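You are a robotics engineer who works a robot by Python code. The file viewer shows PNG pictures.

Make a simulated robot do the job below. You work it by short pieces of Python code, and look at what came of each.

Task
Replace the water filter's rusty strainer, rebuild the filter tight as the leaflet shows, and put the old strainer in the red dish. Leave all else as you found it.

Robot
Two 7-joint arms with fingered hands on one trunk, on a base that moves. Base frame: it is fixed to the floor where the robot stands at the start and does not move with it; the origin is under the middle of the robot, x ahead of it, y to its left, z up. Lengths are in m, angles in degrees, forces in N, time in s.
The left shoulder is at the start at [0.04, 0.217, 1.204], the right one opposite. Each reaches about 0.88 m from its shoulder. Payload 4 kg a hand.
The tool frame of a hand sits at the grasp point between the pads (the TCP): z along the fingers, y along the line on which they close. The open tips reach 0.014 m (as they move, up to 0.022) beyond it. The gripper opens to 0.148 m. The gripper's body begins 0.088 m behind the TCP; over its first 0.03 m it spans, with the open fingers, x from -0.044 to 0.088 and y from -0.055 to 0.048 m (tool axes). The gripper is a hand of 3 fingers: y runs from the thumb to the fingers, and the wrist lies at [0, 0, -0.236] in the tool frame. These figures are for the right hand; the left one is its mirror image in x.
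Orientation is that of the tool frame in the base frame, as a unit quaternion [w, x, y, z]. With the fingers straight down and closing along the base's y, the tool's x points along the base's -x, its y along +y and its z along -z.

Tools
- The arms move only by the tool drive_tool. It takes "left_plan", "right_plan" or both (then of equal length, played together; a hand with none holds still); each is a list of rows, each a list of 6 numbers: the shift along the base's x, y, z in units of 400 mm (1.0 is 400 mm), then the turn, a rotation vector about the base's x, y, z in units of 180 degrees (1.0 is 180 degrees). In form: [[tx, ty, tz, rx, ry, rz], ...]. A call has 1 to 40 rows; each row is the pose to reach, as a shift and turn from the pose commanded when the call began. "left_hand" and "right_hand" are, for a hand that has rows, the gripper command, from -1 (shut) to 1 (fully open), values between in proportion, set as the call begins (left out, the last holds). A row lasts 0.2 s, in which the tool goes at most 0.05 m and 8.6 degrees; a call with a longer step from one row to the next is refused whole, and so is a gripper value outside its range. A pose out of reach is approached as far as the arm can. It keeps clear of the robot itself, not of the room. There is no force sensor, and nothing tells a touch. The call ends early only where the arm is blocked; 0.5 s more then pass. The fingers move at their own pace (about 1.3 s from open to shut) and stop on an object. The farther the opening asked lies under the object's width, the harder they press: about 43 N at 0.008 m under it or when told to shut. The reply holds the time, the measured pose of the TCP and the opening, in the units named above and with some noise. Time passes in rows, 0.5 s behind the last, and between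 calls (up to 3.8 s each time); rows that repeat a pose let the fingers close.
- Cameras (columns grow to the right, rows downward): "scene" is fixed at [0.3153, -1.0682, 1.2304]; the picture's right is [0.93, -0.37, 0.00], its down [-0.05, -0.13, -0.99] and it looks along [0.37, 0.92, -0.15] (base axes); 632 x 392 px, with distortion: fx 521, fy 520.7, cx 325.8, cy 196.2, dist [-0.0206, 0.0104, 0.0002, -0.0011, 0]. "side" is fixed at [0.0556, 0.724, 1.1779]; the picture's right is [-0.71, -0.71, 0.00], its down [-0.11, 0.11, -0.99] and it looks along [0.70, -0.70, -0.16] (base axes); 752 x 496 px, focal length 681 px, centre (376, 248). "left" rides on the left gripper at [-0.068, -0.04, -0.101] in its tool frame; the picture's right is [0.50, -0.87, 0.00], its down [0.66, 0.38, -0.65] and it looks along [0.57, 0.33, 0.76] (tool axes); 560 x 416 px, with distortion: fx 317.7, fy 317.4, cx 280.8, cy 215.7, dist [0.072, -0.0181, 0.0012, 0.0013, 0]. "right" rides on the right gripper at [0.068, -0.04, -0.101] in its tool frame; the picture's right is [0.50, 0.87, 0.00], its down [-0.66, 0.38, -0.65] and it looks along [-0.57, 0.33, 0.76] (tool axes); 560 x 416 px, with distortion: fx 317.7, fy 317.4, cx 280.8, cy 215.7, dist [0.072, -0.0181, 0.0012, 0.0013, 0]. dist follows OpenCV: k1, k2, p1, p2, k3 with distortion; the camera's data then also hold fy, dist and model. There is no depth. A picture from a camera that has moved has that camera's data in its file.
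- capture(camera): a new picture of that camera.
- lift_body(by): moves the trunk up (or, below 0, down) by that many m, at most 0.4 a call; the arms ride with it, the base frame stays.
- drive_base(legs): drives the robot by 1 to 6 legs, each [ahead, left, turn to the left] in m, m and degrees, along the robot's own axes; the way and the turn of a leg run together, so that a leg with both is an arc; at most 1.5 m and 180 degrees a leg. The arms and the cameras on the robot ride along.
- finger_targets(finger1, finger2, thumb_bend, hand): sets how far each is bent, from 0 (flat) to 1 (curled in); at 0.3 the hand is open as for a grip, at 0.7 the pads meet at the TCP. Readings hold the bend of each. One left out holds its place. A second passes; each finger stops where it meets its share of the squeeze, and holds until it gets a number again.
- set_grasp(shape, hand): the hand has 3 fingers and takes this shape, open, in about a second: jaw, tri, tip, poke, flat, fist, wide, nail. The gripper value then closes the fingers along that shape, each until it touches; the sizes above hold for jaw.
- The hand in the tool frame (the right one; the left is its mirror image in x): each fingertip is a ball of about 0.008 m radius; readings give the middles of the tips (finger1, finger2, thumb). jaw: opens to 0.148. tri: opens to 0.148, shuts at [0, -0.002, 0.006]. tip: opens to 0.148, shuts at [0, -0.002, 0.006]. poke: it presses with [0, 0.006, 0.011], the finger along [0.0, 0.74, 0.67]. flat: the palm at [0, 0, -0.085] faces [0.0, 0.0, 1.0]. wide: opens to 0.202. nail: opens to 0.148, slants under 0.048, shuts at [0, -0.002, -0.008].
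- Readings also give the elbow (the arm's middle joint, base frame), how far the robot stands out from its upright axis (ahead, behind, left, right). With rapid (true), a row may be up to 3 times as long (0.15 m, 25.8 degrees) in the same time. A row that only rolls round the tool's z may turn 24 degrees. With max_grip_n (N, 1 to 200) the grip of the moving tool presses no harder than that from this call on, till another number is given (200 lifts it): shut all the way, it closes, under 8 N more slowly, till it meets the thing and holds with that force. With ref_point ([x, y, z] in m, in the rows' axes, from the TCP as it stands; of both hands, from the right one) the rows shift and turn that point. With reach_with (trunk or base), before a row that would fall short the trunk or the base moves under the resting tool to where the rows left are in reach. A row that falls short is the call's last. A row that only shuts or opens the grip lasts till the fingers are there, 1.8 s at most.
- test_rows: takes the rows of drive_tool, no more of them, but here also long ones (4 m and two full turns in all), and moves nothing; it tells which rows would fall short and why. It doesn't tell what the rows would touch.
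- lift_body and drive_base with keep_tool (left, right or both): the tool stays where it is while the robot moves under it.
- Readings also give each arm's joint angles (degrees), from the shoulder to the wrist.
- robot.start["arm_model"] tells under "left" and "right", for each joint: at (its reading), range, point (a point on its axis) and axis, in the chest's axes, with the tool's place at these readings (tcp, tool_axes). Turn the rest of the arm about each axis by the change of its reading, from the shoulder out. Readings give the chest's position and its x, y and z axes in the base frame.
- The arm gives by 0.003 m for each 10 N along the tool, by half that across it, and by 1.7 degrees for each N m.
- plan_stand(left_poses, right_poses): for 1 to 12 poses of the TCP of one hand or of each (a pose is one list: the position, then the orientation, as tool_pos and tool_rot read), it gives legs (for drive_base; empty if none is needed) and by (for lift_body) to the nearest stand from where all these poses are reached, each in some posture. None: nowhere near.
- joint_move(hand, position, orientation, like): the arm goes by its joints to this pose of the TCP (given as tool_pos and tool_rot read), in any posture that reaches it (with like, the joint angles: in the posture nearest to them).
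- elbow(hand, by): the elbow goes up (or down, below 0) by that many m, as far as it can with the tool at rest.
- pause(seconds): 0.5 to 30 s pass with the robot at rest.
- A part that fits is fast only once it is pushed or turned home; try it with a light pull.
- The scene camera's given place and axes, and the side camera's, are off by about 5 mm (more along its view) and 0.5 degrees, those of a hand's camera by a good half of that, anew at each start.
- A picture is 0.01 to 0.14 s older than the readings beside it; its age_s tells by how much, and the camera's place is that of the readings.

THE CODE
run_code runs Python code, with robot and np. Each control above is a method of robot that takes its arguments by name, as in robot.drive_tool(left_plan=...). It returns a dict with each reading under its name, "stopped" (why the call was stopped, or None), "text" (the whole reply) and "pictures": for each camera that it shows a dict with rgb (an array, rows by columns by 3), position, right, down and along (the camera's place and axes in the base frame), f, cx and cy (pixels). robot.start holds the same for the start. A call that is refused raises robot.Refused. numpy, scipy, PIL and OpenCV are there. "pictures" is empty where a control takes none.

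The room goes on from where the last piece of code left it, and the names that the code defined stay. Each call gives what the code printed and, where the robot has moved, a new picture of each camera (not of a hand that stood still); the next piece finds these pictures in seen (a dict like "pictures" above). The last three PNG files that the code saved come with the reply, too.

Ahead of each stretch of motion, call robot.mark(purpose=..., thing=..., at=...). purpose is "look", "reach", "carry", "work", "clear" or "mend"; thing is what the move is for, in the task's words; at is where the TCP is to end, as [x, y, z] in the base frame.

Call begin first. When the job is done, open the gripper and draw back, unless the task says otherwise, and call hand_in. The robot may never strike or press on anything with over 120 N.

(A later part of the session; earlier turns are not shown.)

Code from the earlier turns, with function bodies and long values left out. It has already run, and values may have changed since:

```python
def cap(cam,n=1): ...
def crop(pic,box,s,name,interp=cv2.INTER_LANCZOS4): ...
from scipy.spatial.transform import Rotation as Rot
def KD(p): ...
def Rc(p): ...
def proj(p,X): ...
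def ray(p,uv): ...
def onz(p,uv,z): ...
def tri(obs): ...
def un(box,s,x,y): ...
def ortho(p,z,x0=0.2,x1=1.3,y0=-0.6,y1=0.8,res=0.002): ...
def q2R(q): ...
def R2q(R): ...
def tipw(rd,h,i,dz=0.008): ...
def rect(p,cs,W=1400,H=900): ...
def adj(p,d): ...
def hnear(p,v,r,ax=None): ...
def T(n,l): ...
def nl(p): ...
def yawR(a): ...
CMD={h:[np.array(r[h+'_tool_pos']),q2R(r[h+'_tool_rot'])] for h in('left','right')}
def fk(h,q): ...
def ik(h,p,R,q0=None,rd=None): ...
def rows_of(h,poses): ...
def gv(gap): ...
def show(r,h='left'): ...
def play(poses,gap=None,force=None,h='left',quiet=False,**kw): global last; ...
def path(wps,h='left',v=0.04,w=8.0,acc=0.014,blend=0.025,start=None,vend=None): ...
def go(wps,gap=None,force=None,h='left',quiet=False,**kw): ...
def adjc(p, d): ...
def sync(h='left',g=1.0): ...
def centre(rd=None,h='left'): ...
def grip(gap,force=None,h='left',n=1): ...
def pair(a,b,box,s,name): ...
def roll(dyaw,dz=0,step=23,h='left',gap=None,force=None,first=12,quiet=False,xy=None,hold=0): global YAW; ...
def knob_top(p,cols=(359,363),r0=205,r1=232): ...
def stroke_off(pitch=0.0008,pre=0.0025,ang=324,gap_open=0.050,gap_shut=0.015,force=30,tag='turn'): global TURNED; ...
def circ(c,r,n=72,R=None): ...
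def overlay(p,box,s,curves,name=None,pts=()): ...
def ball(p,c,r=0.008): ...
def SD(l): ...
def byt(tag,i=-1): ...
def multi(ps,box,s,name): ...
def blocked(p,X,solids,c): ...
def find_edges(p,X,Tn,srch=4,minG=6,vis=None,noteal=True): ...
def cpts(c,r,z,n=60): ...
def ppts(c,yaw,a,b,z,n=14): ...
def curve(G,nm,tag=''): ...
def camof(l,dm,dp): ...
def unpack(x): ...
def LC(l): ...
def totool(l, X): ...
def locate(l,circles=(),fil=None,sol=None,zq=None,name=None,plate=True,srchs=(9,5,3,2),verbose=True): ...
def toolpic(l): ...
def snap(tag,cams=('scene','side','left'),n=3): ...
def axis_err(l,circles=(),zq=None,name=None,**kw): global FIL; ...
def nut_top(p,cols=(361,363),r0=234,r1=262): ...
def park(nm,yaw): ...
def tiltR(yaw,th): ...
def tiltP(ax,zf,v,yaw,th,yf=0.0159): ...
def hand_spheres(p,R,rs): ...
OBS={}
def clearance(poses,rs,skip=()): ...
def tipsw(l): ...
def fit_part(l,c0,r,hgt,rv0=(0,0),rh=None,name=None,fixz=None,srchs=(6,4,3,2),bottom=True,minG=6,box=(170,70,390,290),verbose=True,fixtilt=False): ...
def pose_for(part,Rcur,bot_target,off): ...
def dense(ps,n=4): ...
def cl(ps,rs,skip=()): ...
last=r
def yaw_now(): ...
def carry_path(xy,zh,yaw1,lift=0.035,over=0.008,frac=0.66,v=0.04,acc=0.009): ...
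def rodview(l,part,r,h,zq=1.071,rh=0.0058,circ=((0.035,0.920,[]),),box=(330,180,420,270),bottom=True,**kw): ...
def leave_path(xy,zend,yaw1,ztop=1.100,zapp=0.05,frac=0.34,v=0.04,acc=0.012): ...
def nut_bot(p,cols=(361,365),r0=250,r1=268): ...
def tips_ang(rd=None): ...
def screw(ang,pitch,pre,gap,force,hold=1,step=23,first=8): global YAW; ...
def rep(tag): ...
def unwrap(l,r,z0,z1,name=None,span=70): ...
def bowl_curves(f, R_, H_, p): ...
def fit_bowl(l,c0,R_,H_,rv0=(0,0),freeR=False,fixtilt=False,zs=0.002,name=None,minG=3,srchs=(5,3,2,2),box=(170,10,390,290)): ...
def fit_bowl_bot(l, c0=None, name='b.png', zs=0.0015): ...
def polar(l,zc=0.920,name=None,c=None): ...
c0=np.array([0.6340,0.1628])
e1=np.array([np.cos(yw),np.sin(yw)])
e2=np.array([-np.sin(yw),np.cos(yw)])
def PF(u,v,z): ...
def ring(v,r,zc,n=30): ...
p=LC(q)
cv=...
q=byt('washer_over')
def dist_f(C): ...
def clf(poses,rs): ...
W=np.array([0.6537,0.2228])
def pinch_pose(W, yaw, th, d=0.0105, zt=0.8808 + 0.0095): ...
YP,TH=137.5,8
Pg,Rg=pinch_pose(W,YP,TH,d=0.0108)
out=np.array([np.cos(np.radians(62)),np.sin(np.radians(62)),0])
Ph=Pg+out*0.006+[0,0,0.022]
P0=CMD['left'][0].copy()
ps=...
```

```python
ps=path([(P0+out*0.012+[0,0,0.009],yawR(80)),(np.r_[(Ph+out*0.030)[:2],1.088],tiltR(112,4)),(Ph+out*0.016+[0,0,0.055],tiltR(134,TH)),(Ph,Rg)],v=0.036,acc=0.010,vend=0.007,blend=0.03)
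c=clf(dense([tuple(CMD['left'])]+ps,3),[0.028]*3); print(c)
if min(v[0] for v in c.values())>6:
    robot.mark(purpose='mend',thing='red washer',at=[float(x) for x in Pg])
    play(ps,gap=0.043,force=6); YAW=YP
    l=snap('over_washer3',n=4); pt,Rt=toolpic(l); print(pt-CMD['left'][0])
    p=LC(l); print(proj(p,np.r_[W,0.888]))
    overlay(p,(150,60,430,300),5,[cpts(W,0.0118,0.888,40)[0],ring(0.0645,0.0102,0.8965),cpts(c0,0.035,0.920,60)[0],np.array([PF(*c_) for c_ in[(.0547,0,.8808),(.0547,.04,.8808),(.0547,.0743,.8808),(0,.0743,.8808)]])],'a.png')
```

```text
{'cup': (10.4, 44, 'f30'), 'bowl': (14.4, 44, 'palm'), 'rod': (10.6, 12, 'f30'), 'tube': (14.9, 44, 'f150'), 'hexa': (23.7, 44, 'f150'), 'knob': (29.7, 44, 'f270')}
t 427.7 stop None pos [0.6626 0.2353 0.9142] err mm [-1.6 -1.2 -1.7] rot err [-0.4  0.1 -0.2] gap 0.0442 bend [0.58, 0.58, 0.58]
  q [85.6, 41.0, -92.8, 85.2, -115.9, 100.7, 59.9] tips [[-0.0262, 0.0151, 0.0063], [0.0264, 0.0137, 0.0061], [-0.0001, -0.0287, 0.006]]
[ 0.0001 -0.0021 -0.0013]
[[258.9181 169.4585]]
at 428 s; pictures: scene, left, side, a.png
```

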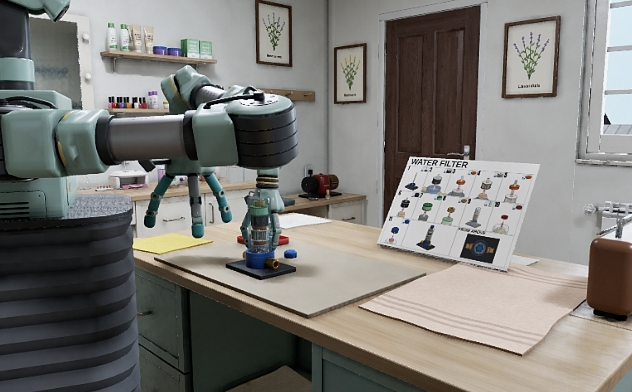

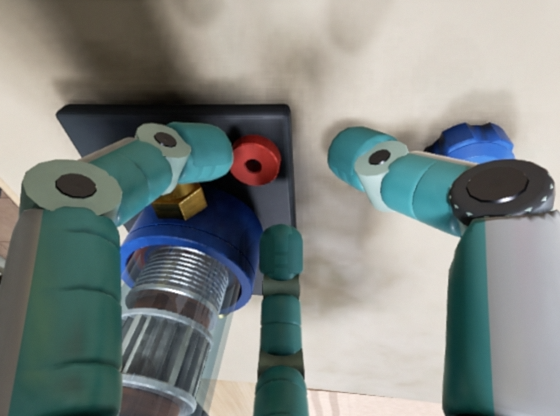

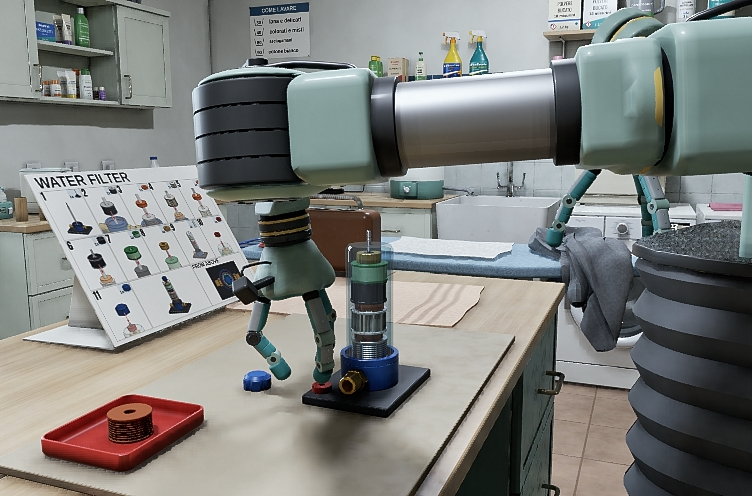

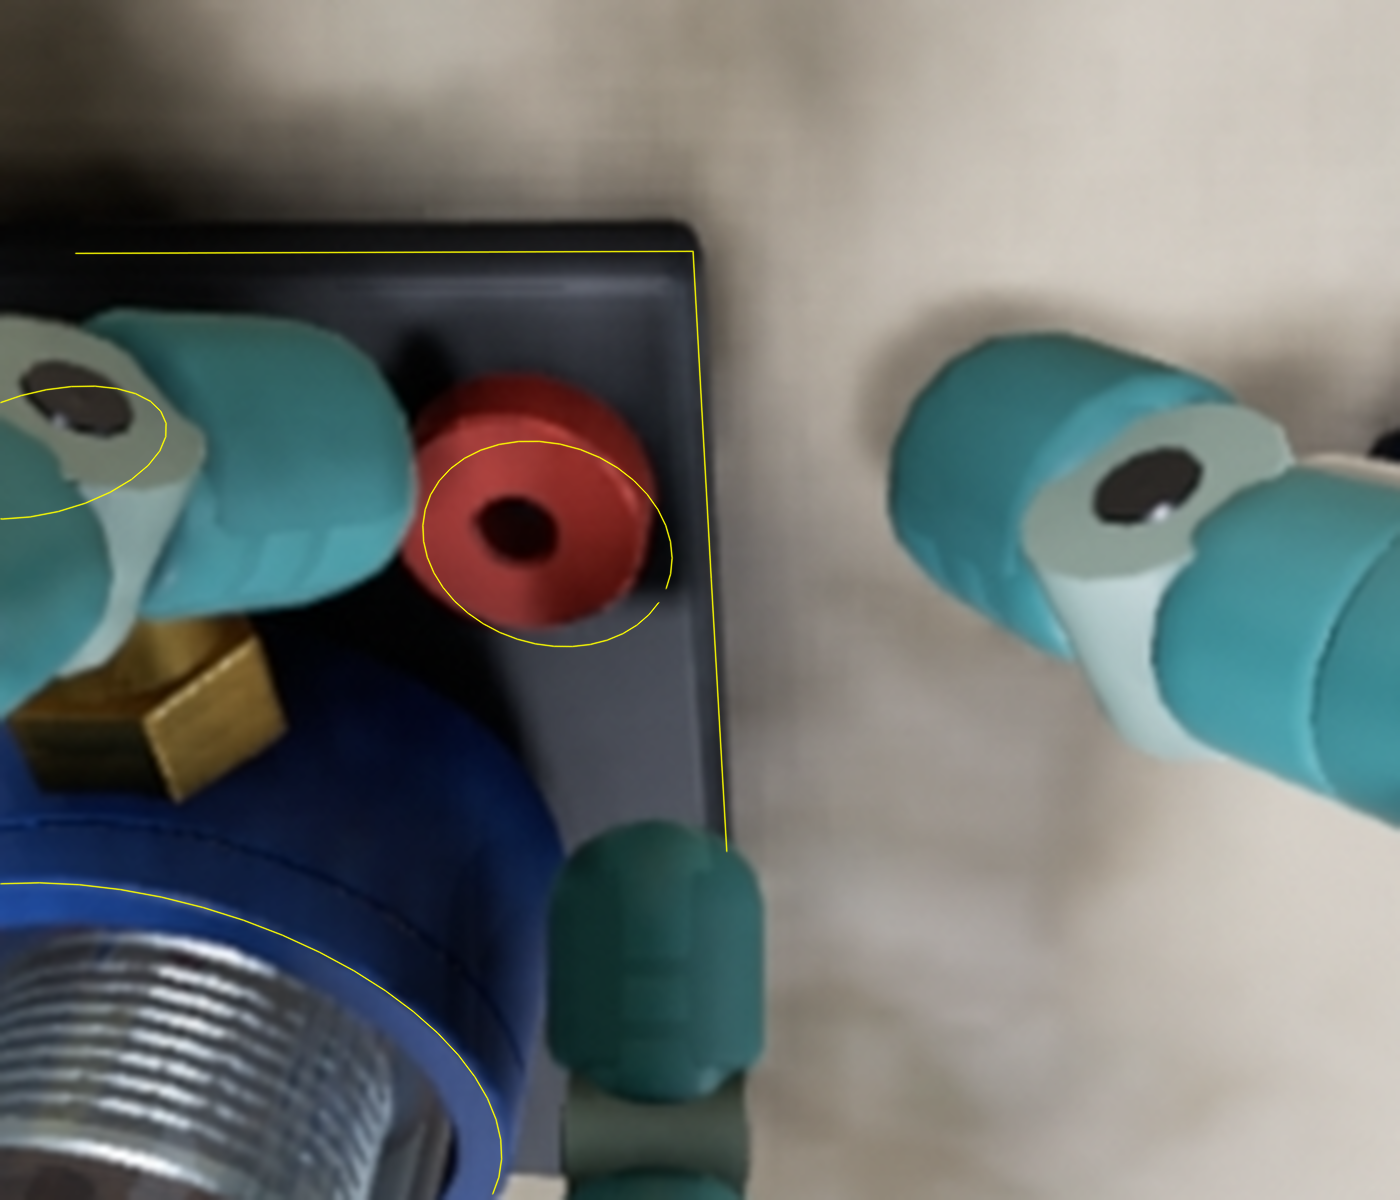

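```python
W1=onz(p,(253.4,165.5),0.8875); print(W1)
g=fit_part(l,W1,0.0118,0.0075,rh=0.0039,fixtilt=True,name='b.png',box=(210,110,310,210),srchs=(3,2,2))
g2=fit_part(l,W1,0.0118,0.0075,rh=0.0039,fixtilt=True,fixz=0.0003,srchs=(3,2,2))
Wn=g2['top'][:2]; print('plate frame',(Wn-c0)@e1,(Wn-c0)@e2)
print('tips world',[np.round(pt+Rt.apply(t),4) for t in last['left_fingertips']])
for yaw in (135,137.5,140,142):
  for d in (0.0108,0.012):
    P,R=pinch_pose(Wn,yaw,8,d=d); print(yaw,d,P,{k_:(v[0],v[2]) for k_,v in clf([(P,R)],[0.0295]*3).items() if v[0]<12})
sp=SD(l); overlay(sp,(260,330,370,420),12,[],'c.png',pts=[pt+Rt.apply(t) for t in last['left_fingertips']])
```

```text
[0.6507 0.2236 0.8875]
over_washer3 top [0.6505 0.2244 0.8886] bottom [0.6505 0.2244 0.8811] lean deg [0. 0.] top-TCP mm [-13.8 -10.  -26. ] bot-TCP [-13.8 -10.  -33.5] n [52, 25, 20] cost 21.2
over_washer3 top [0.6506 0.2238 0.8878] bottom [0.6506 0.2238 0.8803] lean deg [0. 0.] top-TCP mm [-13.8 -10.6 -26.9] bot-TCP [-13.8 -10.6 -34.4] n [52, 25, 20] cost 22.2
plate frame 0.03776335513606439 0.050678602600372075
tips world [array([0.6343, 0.2405, 0.9105]), array([0.674 , 0.2059, 0.9106]), array([0.683 , 0.2547, 0.9046])]
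135 0.0108 [0.6586 0.2319 0.8939] {'cup': (-0.1, 'f30'), 'bowl': (6.4, 'f30'), 'tube': (4.7, 'f150')}
135 0.012 [0.6595 0.2327 0.8938] {'cup': (1.1, 'f30'), 'bowl': (7.6, 'f30'), 'tube': (5.8, 'f150')}
137.5 0.0108 [0.6583 0.2322 0.8939] {'cup': (1.7, 'f30'), 'bowl': (8.2, 'f30'), 'tube': (3.4, 'f150')}
137.5 0.012 [0.6591 0.2331 0.8938] {'cup': (2.8, 'f30'), 'bowl': (9.3, 'palm'), 'tube': (4.5, 'f150')}
140 0.0108 [0.6579 0.2325 0.8939] {'cup': (3.4, 'f30'), 'bowl': (8.4, 'palm'), 'tube': (2.1, 'f150')}
140 0.012 [0.6587 0.2335 0.8938] {'cup': (4.6, 'f30'), 'bowl': (9.5, 'palm'), 'tube': (3.2, 'f150')}
142 0.0108 [0.6576 0.2328 0.8939] {'cup': (4.8, 'f30'), 'bowl': (8.6, 'palm'), 'tube': (1.0, 'f150')}
142 0.012 [0.6583 0.2337 0.8938] {'cup': (5.9, 'f30'), 'bowl': (9.7, 'palm'), 'tube': (2.2, 'f150')}
at 428 s; pictures: b.png, c.png
```

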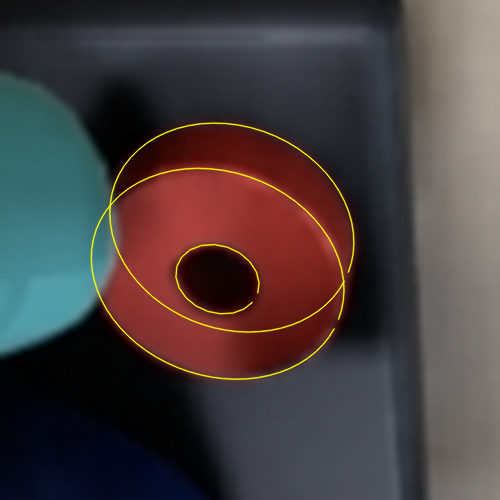

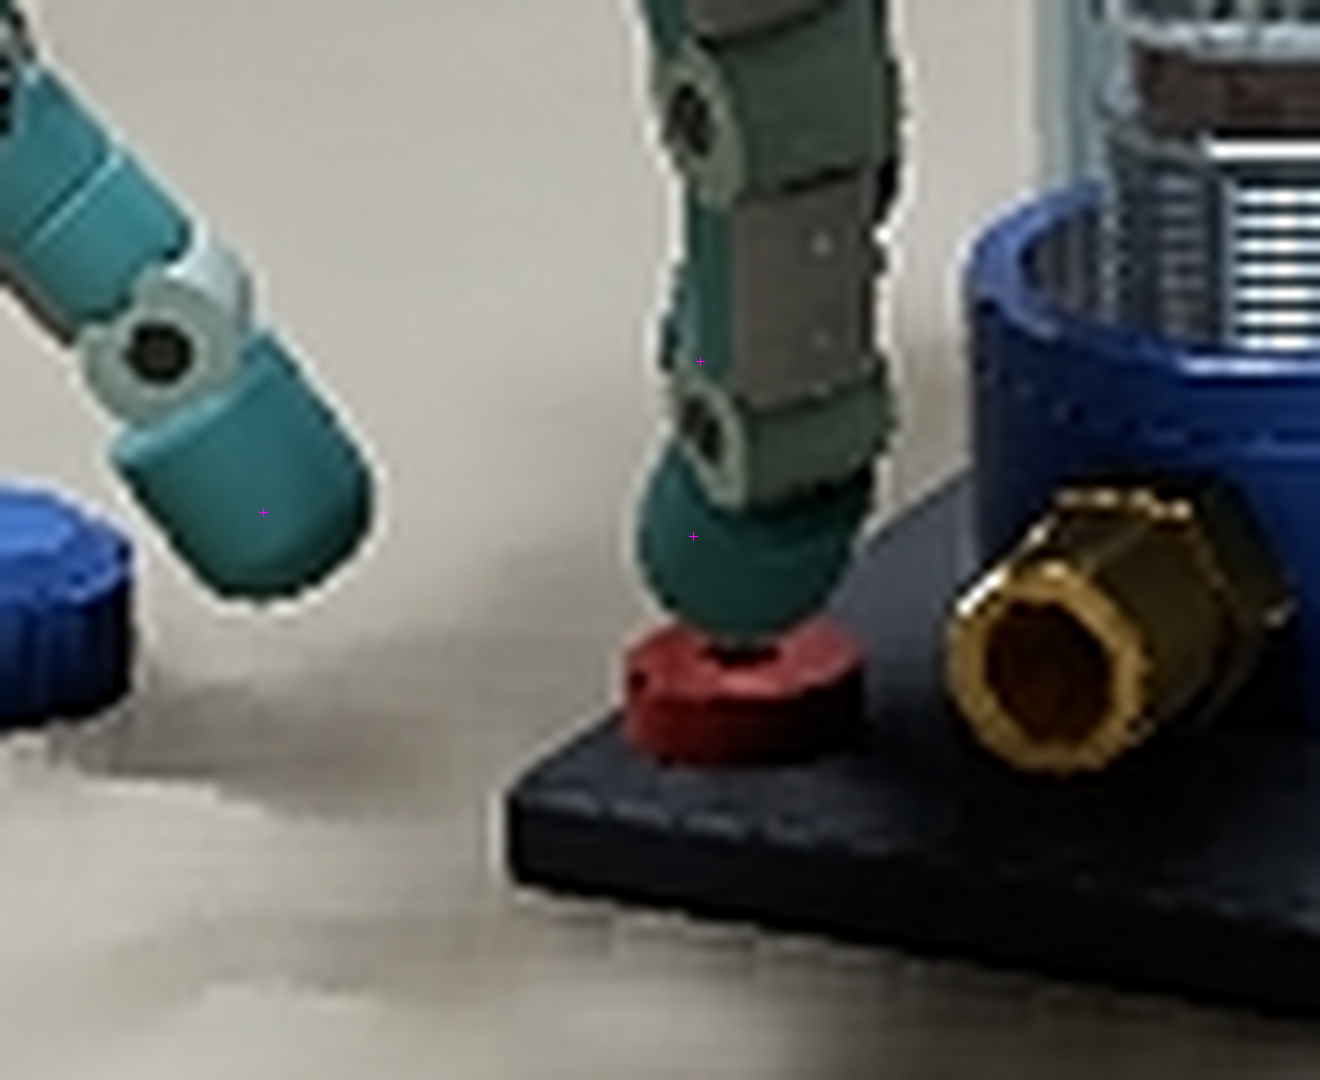

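```python
YP=139
Pg,Rg=pinch_pose(Wn,YP,8,d=0.0115); print(Pg)
Pc=Pg+[-0.0001,0.0019,0.0026]
ps=path([(Pc+[0.0008,0.0008,0.009],Rg),(Pc,Rg)],v=0.006,acc=0.004,vend=0.003,blend=0.004)
print(clf([(p_-[-0.0001,0.0019,0.001],R_) for p_,R_ in ps],[0.028]*3))
play(ps,gap=0.0395,force=6); YAW=YP
l=snap('at_washer3',n=4); pt,Rt=toolpic(l); print(pt,pt-CMD['left'][0])
g=fit_part(l,np.r_[Wn,0.8878],0.0118,0.0075,rh=0.0039,fixtilt=True,name='b.png',box=(190,110,370,270),srchs=(4,3,2,2)); print('top in tool',np.round(g['top_t']*1000,1))
overlay(SD(l),(260,330,370,420),12,[],'c.png')
```

```text
[0.6585 0.2329 0.8938]
{'cup': (3.8, 4, 'f30'), 'bowl': (9.0, 4, 'palm'), 'rod': (35.0, 4, 'palm'), 'tube': (3.5, 4, 'f150'), 'hexa': (16.8, 4, 'f150'), 'knob': (25.3, 4, 'f270')}
t 429.1 stop None pos [0.6575 0.2333 0.8981] err mm [-0.9 -1.5  1.7] rot err [-0.4  0.2 -0.3] gap 0.0392 bend [0.6, 0.6, 0.59]
  q [83.3, 41.3, -92.3, 86.0, -116.6, 98.7, 62.7] tips [[-0.0244, 0.0128, 0.0059], [0.0229, 0.0137, 0.0063], [0.0003, -0.0271, 0.0058]]
[0.6603 0.2333 0.8967] [ 0.0019 -0.0015  0.0003]
at_washer3 top [0.6511 0.2244 0.8886] bottom [0.6511 0.2244 0.8811] lean deg [0. 0.] top-TCP mm [-9.3 -8.9 -8.1] bot-TCP [ -9.3  -8.9 -15.6] n [56, 20, 20] cost 21.0
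top in tool [-1.1 11.5  9.8]
at 429 s; pictures: scene, left, side, b.png, c.png
```

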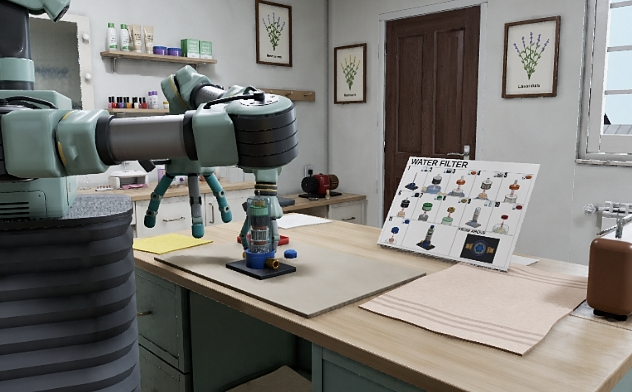

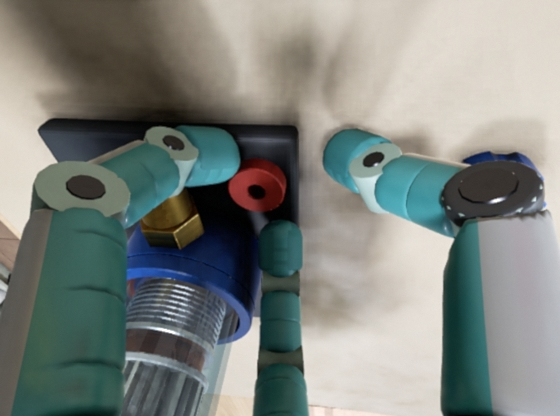

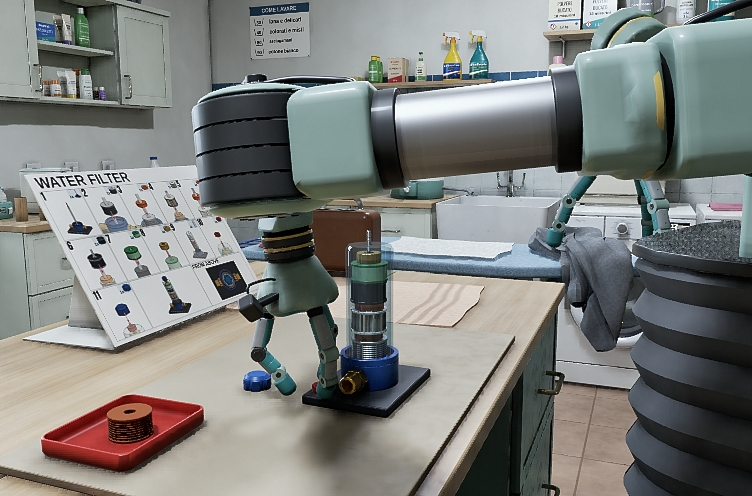

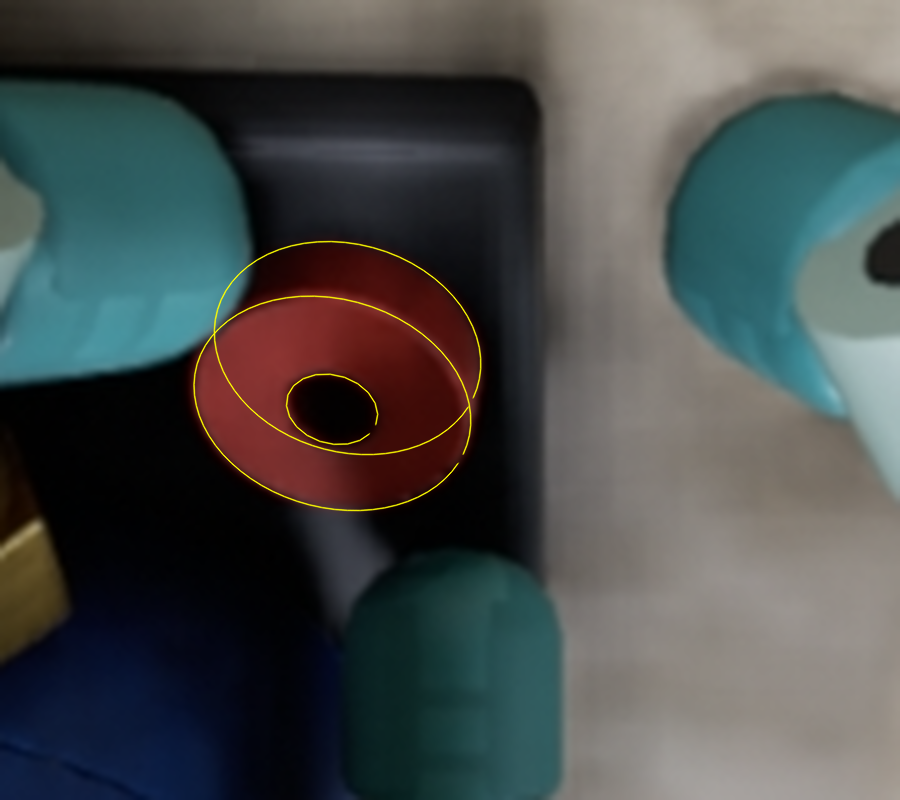

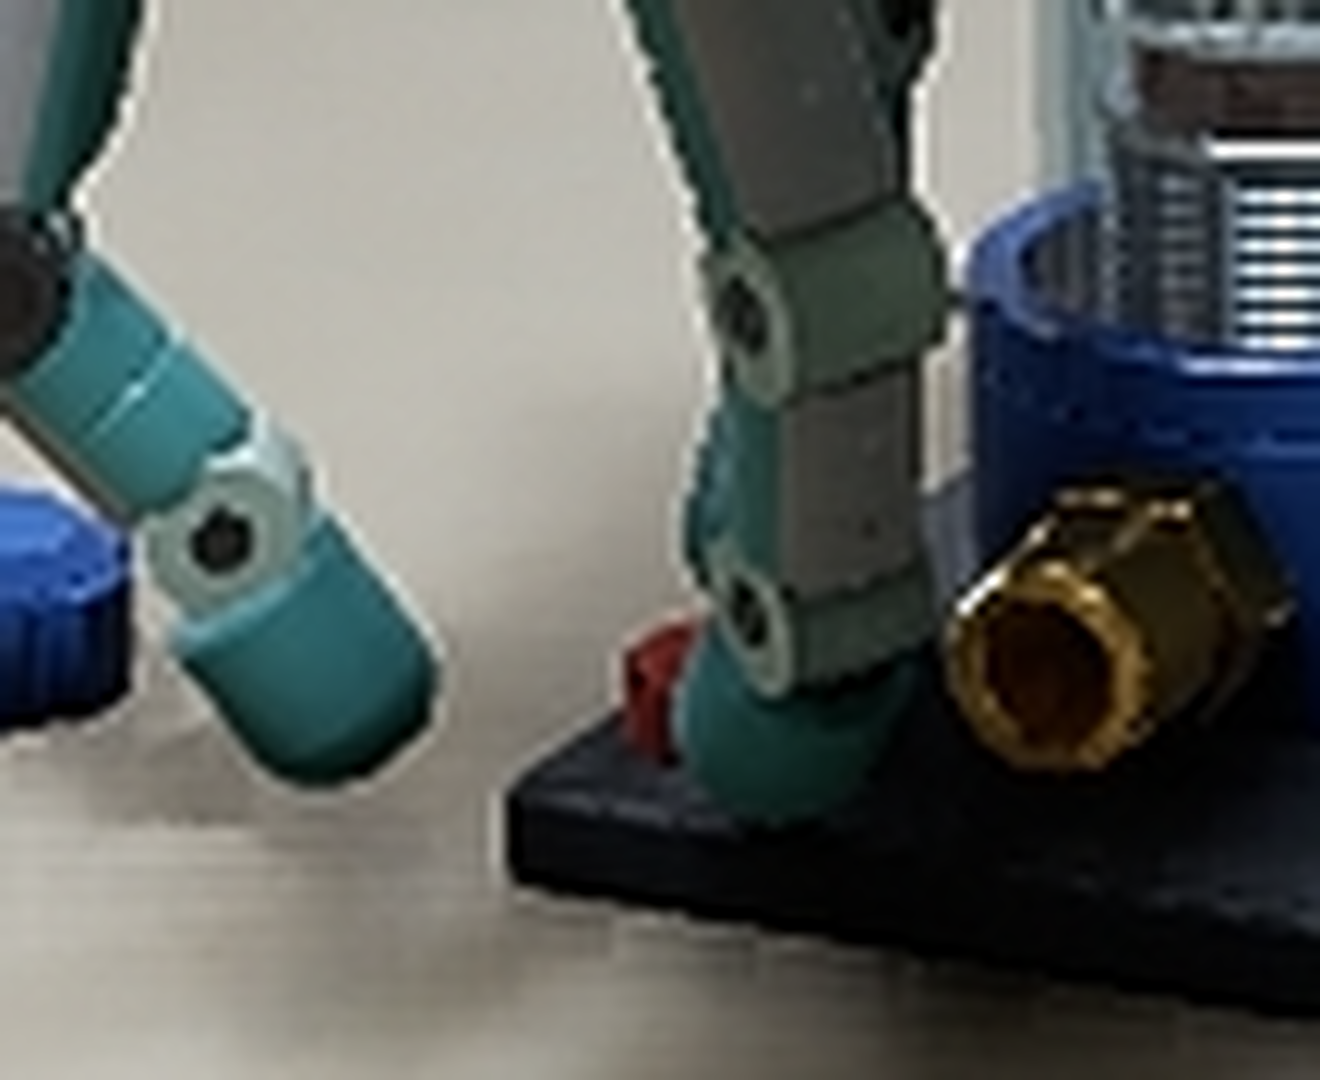

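```python
Pc2=Pc+[-0.0007,0.0005,-0.0026]
play([(Pc2,Rg)],force=7)
l=snap('at_washer4',cams=('left','side'),n=3)
g=fit_part(l,np.r_[Wn,0.8878],0.0118,0.0075,rh=0.0039,fixtilt=True,srchs=(4,3,2,2)); print('top in tool',np.round(g['top_t']*1000,1))
if abs(g['top_t'][0])<0.002 and 0.009<g['top_t'][1]<0.0135 and g['top_t'][2]<0.0088:
    last=robot.finger_targets(finger1=0.68,finger2=0.68,hand='left'); show(last,'left')
    l=snap('pinch_washer',n=4)
    WSH=fit_part(l,np.r_[Wn,0.8878],0.0118,0.0075,rh=0.0039,name='b.png',box=(190,110,370,270),srchs=(4,3,2,2)); print('top in tool',np.round(WSH['top_t']*1000,1))
overlay(SD(l),(260,330,370,420),12,[],'c.png')
```

```text
t 429.5 stop None pos [0.6566 0.2336 0.8954] err mm [-1.1 -1.7  1.6] rot err [-0.4  0.2 -0.3] gap 0.0392 bend [0.6, 0.6, 0.59]
  q [83.1, 41.4, -92.3, 86.0, -116.7, 98.5, 62.8] tips [[-0.0233, 0.013, 0.0052], [0.0245, 0.0124, 0.0055], [0.0003, -0.0271, 0.0058]]
at_washer4 top [0.6497 0.2255 0.8896] bottom [0.6497 0.2255 0.8821] lean deg [ 0. -0.] top-TCP mm [-8.9 -8.9 -6.6] bot-TCP [ -9.   -8.9 -14.1] n [58, 21, 20] cost 22.4
top in tool [-0.9 11.5  8.3]
t 430.3 stop None pos [0.6574 0.2346 0.897 ] err mm [-0.3 -0.7  3.2] rot err [-0.5  0.1 -0.3] gap 0.0309 bend [0.6, 0.6, 0.59]
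  q [83.1, 41.4, -92.2, 86.0, -116.6, 98.6, 62.7] tips [[-0.0226, 0.0127, 0.0071], [0.0229, 0.013, 0.0075], [0.0003, -0.0271, 0.0058]]
pinch_washer top [0.6486 0.2249 0.8889] bottom [0.6484 0.2248 0.8814] lean deg [2.2 0.7] top-TCP mm [-8.2 -9.  -7.8] bot-TCP [ -8.5  -9.1 -15.3] n [53, 20, 20] cost 14.6
top in tool [-0.3 10.9  9.5]
at 430 s; pictures: scene, left, side, b.png, c.png
```

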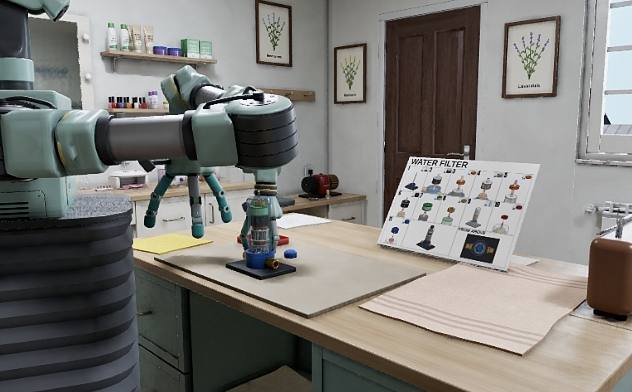

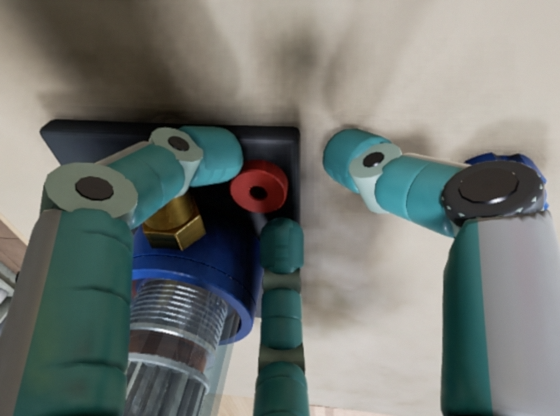

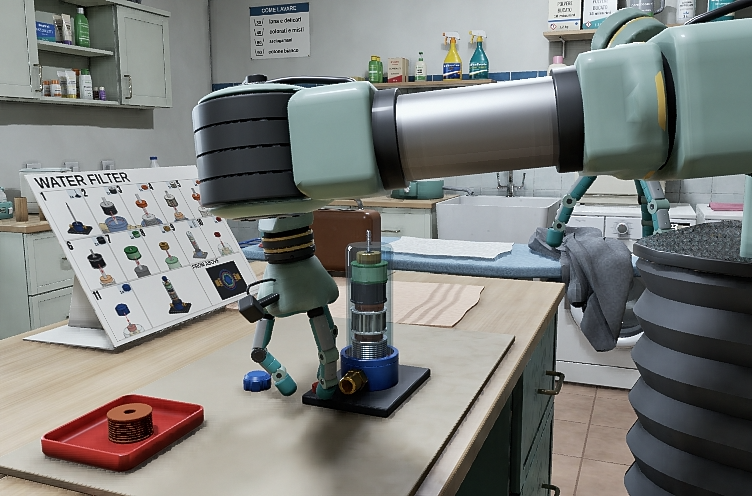

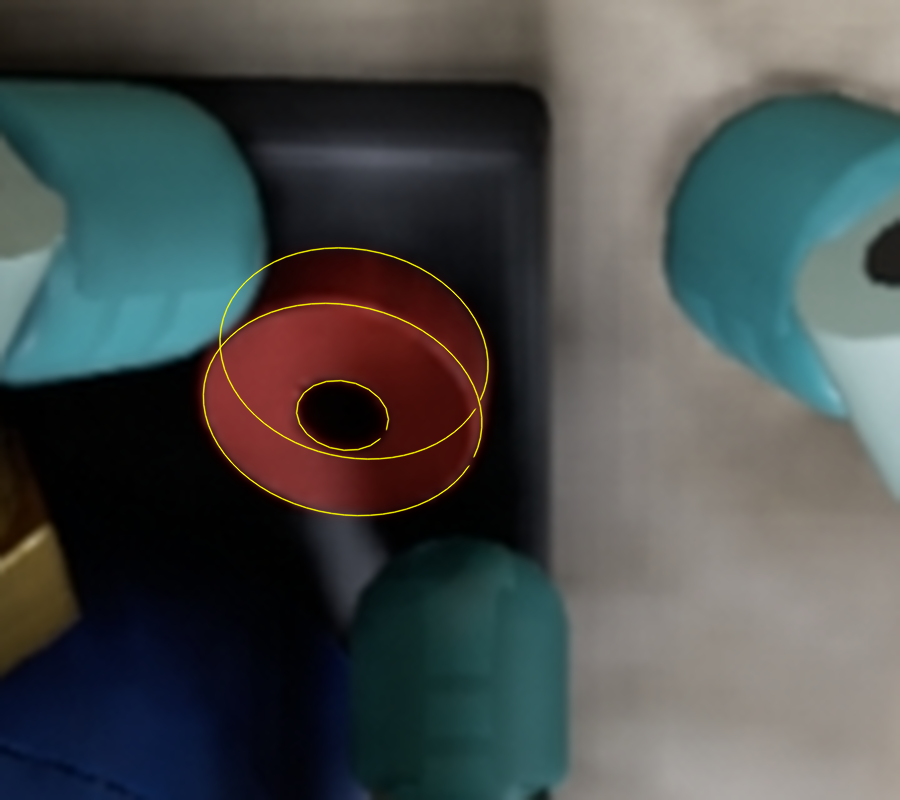

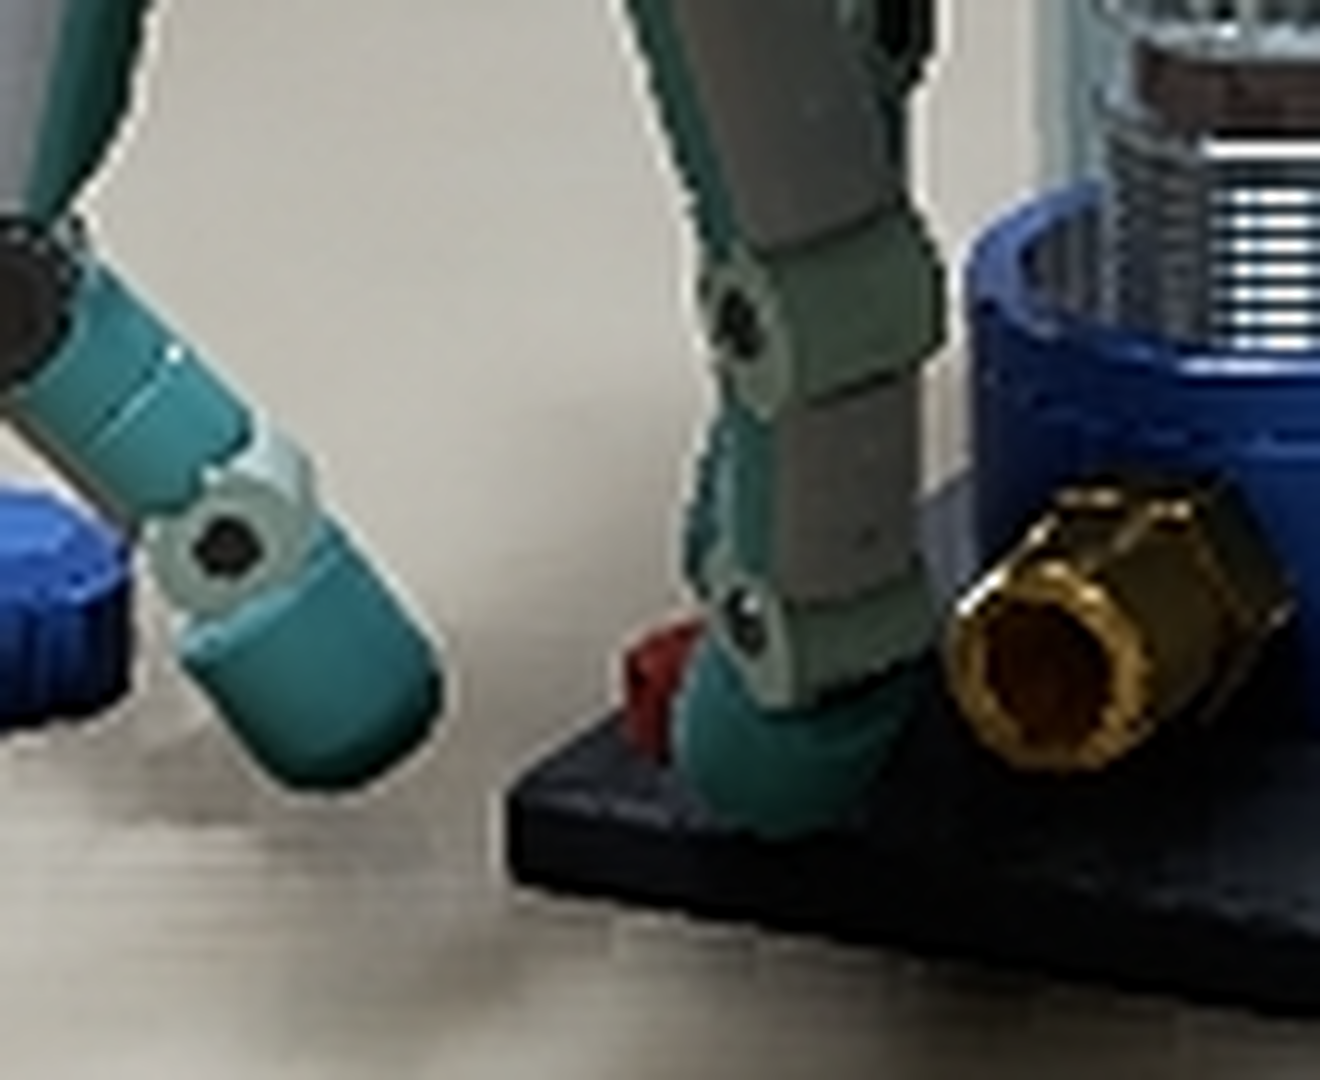

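```python
play([(Pc2+[0,0,0.0012],Rg),(Pc2+[0,0,0.0021],Rg)])
l=snap('pinch_washer2',n=4); print(last['text'][:900])
WSH=fit_part(l,np.r_[Wn,0.8878],0.0118,0.0075,rh=0.0039,name='b.png',box=(190,110,370,270),srchs=(4,3,2,2)); print('top in tool',np.round(WSH['top_t']*1000,1))
overlay(SD(l),(260,330,370,420),12,[],'c.png')
```

```text
t 430.8 stop None pos [0.6576 0.2349 0.8971] err mm [-0.1 -0.4  1.2] rot err [-0.5  0.2 -0.3] gap 0.0309 bend [0.6, 0.6, 0.59]
  q [83.2, 41.4, -92.3, 86.0, -116.5, 98.6, 62.6] tips [[-0.0222, 0.0126, 0.0073], [0.0229, 0.013, 0.0075], [0.0003, -0.0271, 0.0058]]
t: 430.8
left_tool_pos: [0.6576, 0.2349, 0.8971]
left_tool_rot: [0.07, 0.933, -0.352, -0.025]
left_finger_gap: 0.0309
left_shape: fingers
left_bend: [0.6, 0.6, 0.59]
left_fingertips: [[-0.0222, 0.0126, 0.0073], [0.0229, 0.013, 0.0075], [0.0003, -0.0271, 0.0058]]
left_joint angles: [83.2, 41.4, -92.3, 86.0, -116.5, 98.6, 62.6]
left_elbow: [0.4594, 0.4335, 1.1682]
right_tool_pos: [0.438, -0.0986, 1.0517]
right_tool_rot: [-0.002, 0.002, 1.0, 0.0]
right_finger_gap: 0.1479
right_shape: jaw
right_bend: [0.3, 0.3, 0.3]
right_fingertips: [[0.0712, 0.0414, 0.0064], [-0.0711, 0.0408, 0.0059], [0.0006, -0.0828, 0.0063]]
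right_joint angles: [91.4, 27.5, -71.5, 136.7, -120.6, 127.8, 155.6]
right_elbow: [0.5, -0.362, 1.2227]
left joints allow a turn about the tool's z of: [240.0, -130.0]
trunk travel left (down, up): [-0.375, 0.131]
robot x, y, heading: [0.1263, -0.0004, -0.2]
stands out: [0.602, 0.27
pinch_washer2 top [0.6487 0.2247 0.8886] bottom [0.6485 0.2245 0.8811] lean deg [1.2 1.3] top-TCP mm [-8.5 -9.4 -8.1] bot-TCP [ -8.7  -9.6 -15.6] n [53, 20, 20] cost 18.4
top in tool [-0.2 11.4  9.9]
at 431 s; pictures: scene, side, b.png, c.png
```

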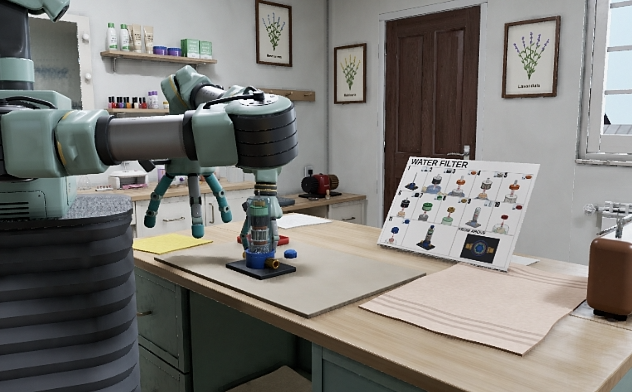

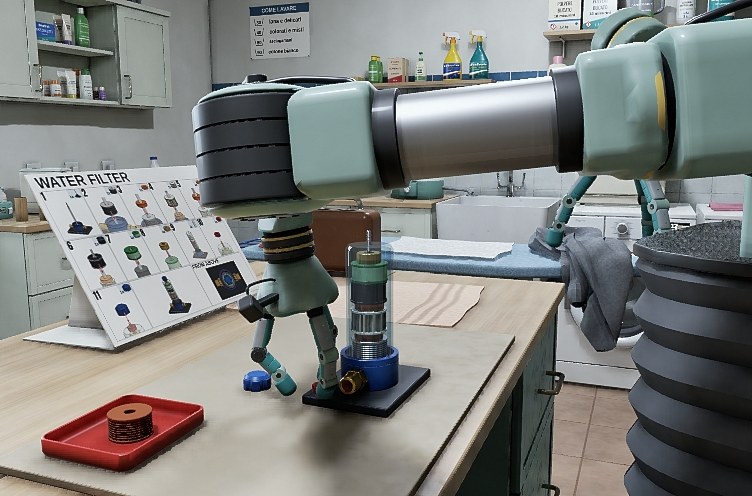

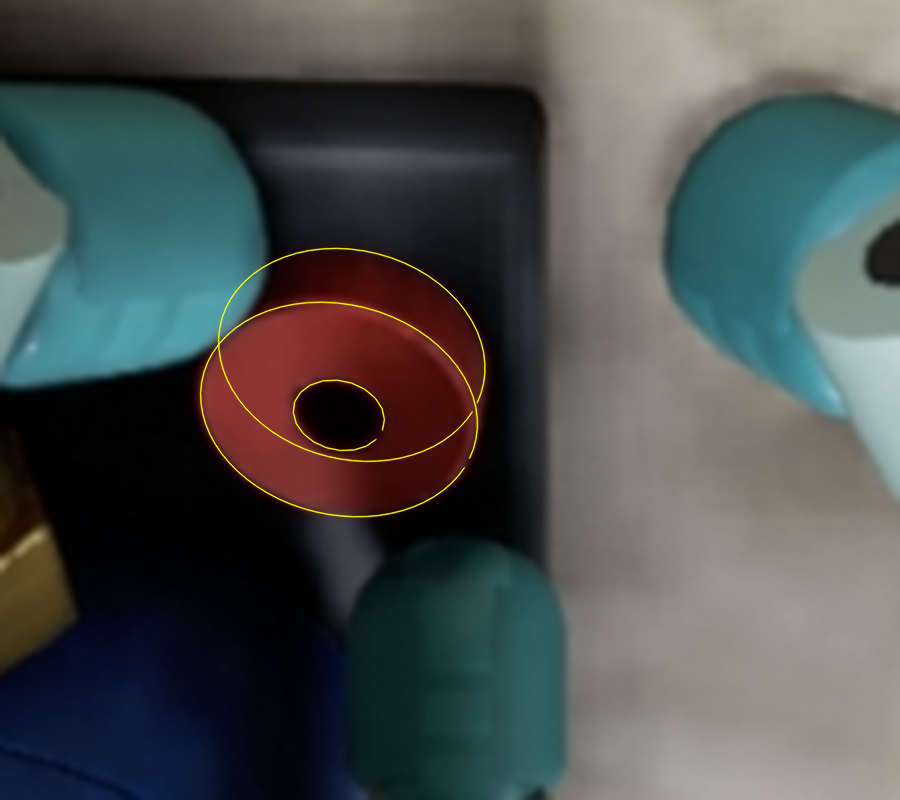

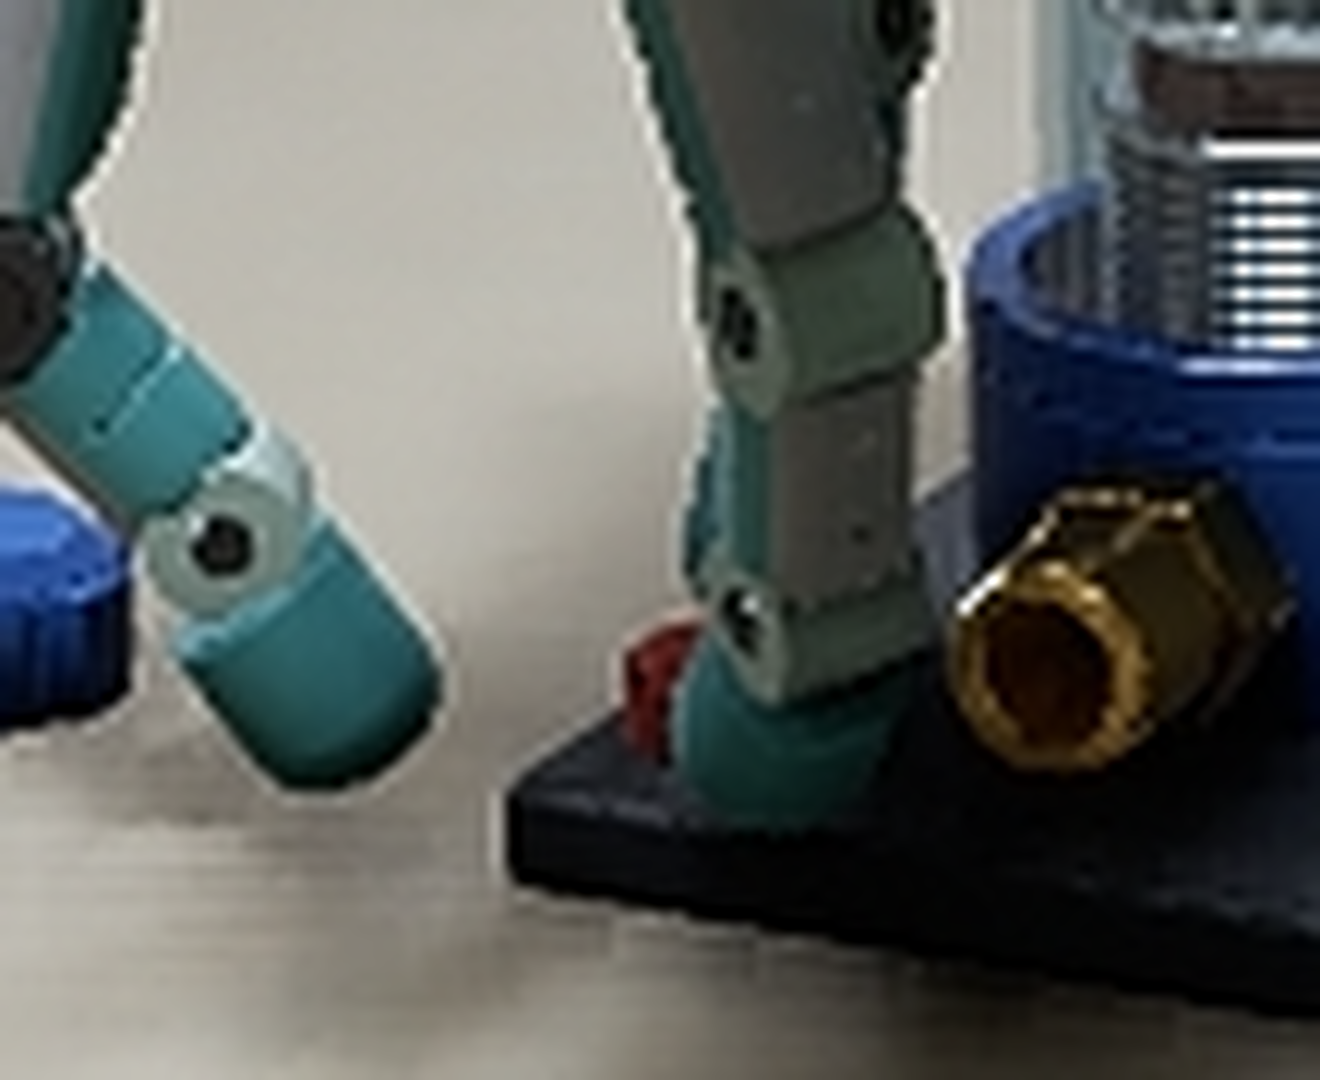

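```python
grip(0.0385,7)
t=np.array(last['left_fingertips'])
if t[:2,2].mean()<0.0068: grip(0.032,7)
l=snap('at_washer5',n=4)
g=fit_part(l,np.r_[Wn,0.8878],0.0118,0.0075,rh=0.0039,fixtilt=True,name='b.png',box=(190,110,370,270),srchs=(4,3,2,2)); print('top in tool',np.round(g['top_t']*1000,1))
multi([byt('at_washer3')['side'],byt('at_washer4')['side'],l['side']],(275,355,345,410),9,'c.png')
```

```text
t 431.5 stop None pos [0.6575 0.2349 0.8968] err mm [-0.2 -0.4  0.9] rot err [-0.4  0.2 -0.3] gap 0.0365 bend [0.6, 0.6, 0.6]
  q [83.2, 41.4, -92.3, 86.1, -116.6, 98.6, 62.8] tips [[-0.0229, 0.0126, 0.0061], [0.0241, 0.0133, 0.0072], [0.0003, -0.0271, 0.0058]]
t 432.5 stop None pos [0.6575 0.2346 0.897 ] err mm [-0.2 -0.7  1.1] rot err [-0.4  0.2 -0.3] gap 0.0307 bend [0.61, 0.61, 0.62]
  q [83.2, 41.4, -92.3, 86.2, -116.6, 98.7, 62.8] tips [[-0.0215, 0.0132, 0.0063], [0.021, 0.0125, 0.0067], [0.0002, -0.0235, 0.0062]]
at_washer5 top [0.6503 0.2242 0.8888] bottom [0.6503 0.2242 0.8813] lean deg [0. 0.] top-TCP mm [-6.7 -9.7 -7.9] bot-TCP [ -6.7  -9.7 -15.4] n [61, 20, 20] cost 24.1
top in tool [ 1.3 10.5  9.5]
at 433 s; pictures: scene, side, b.png, c.png
```

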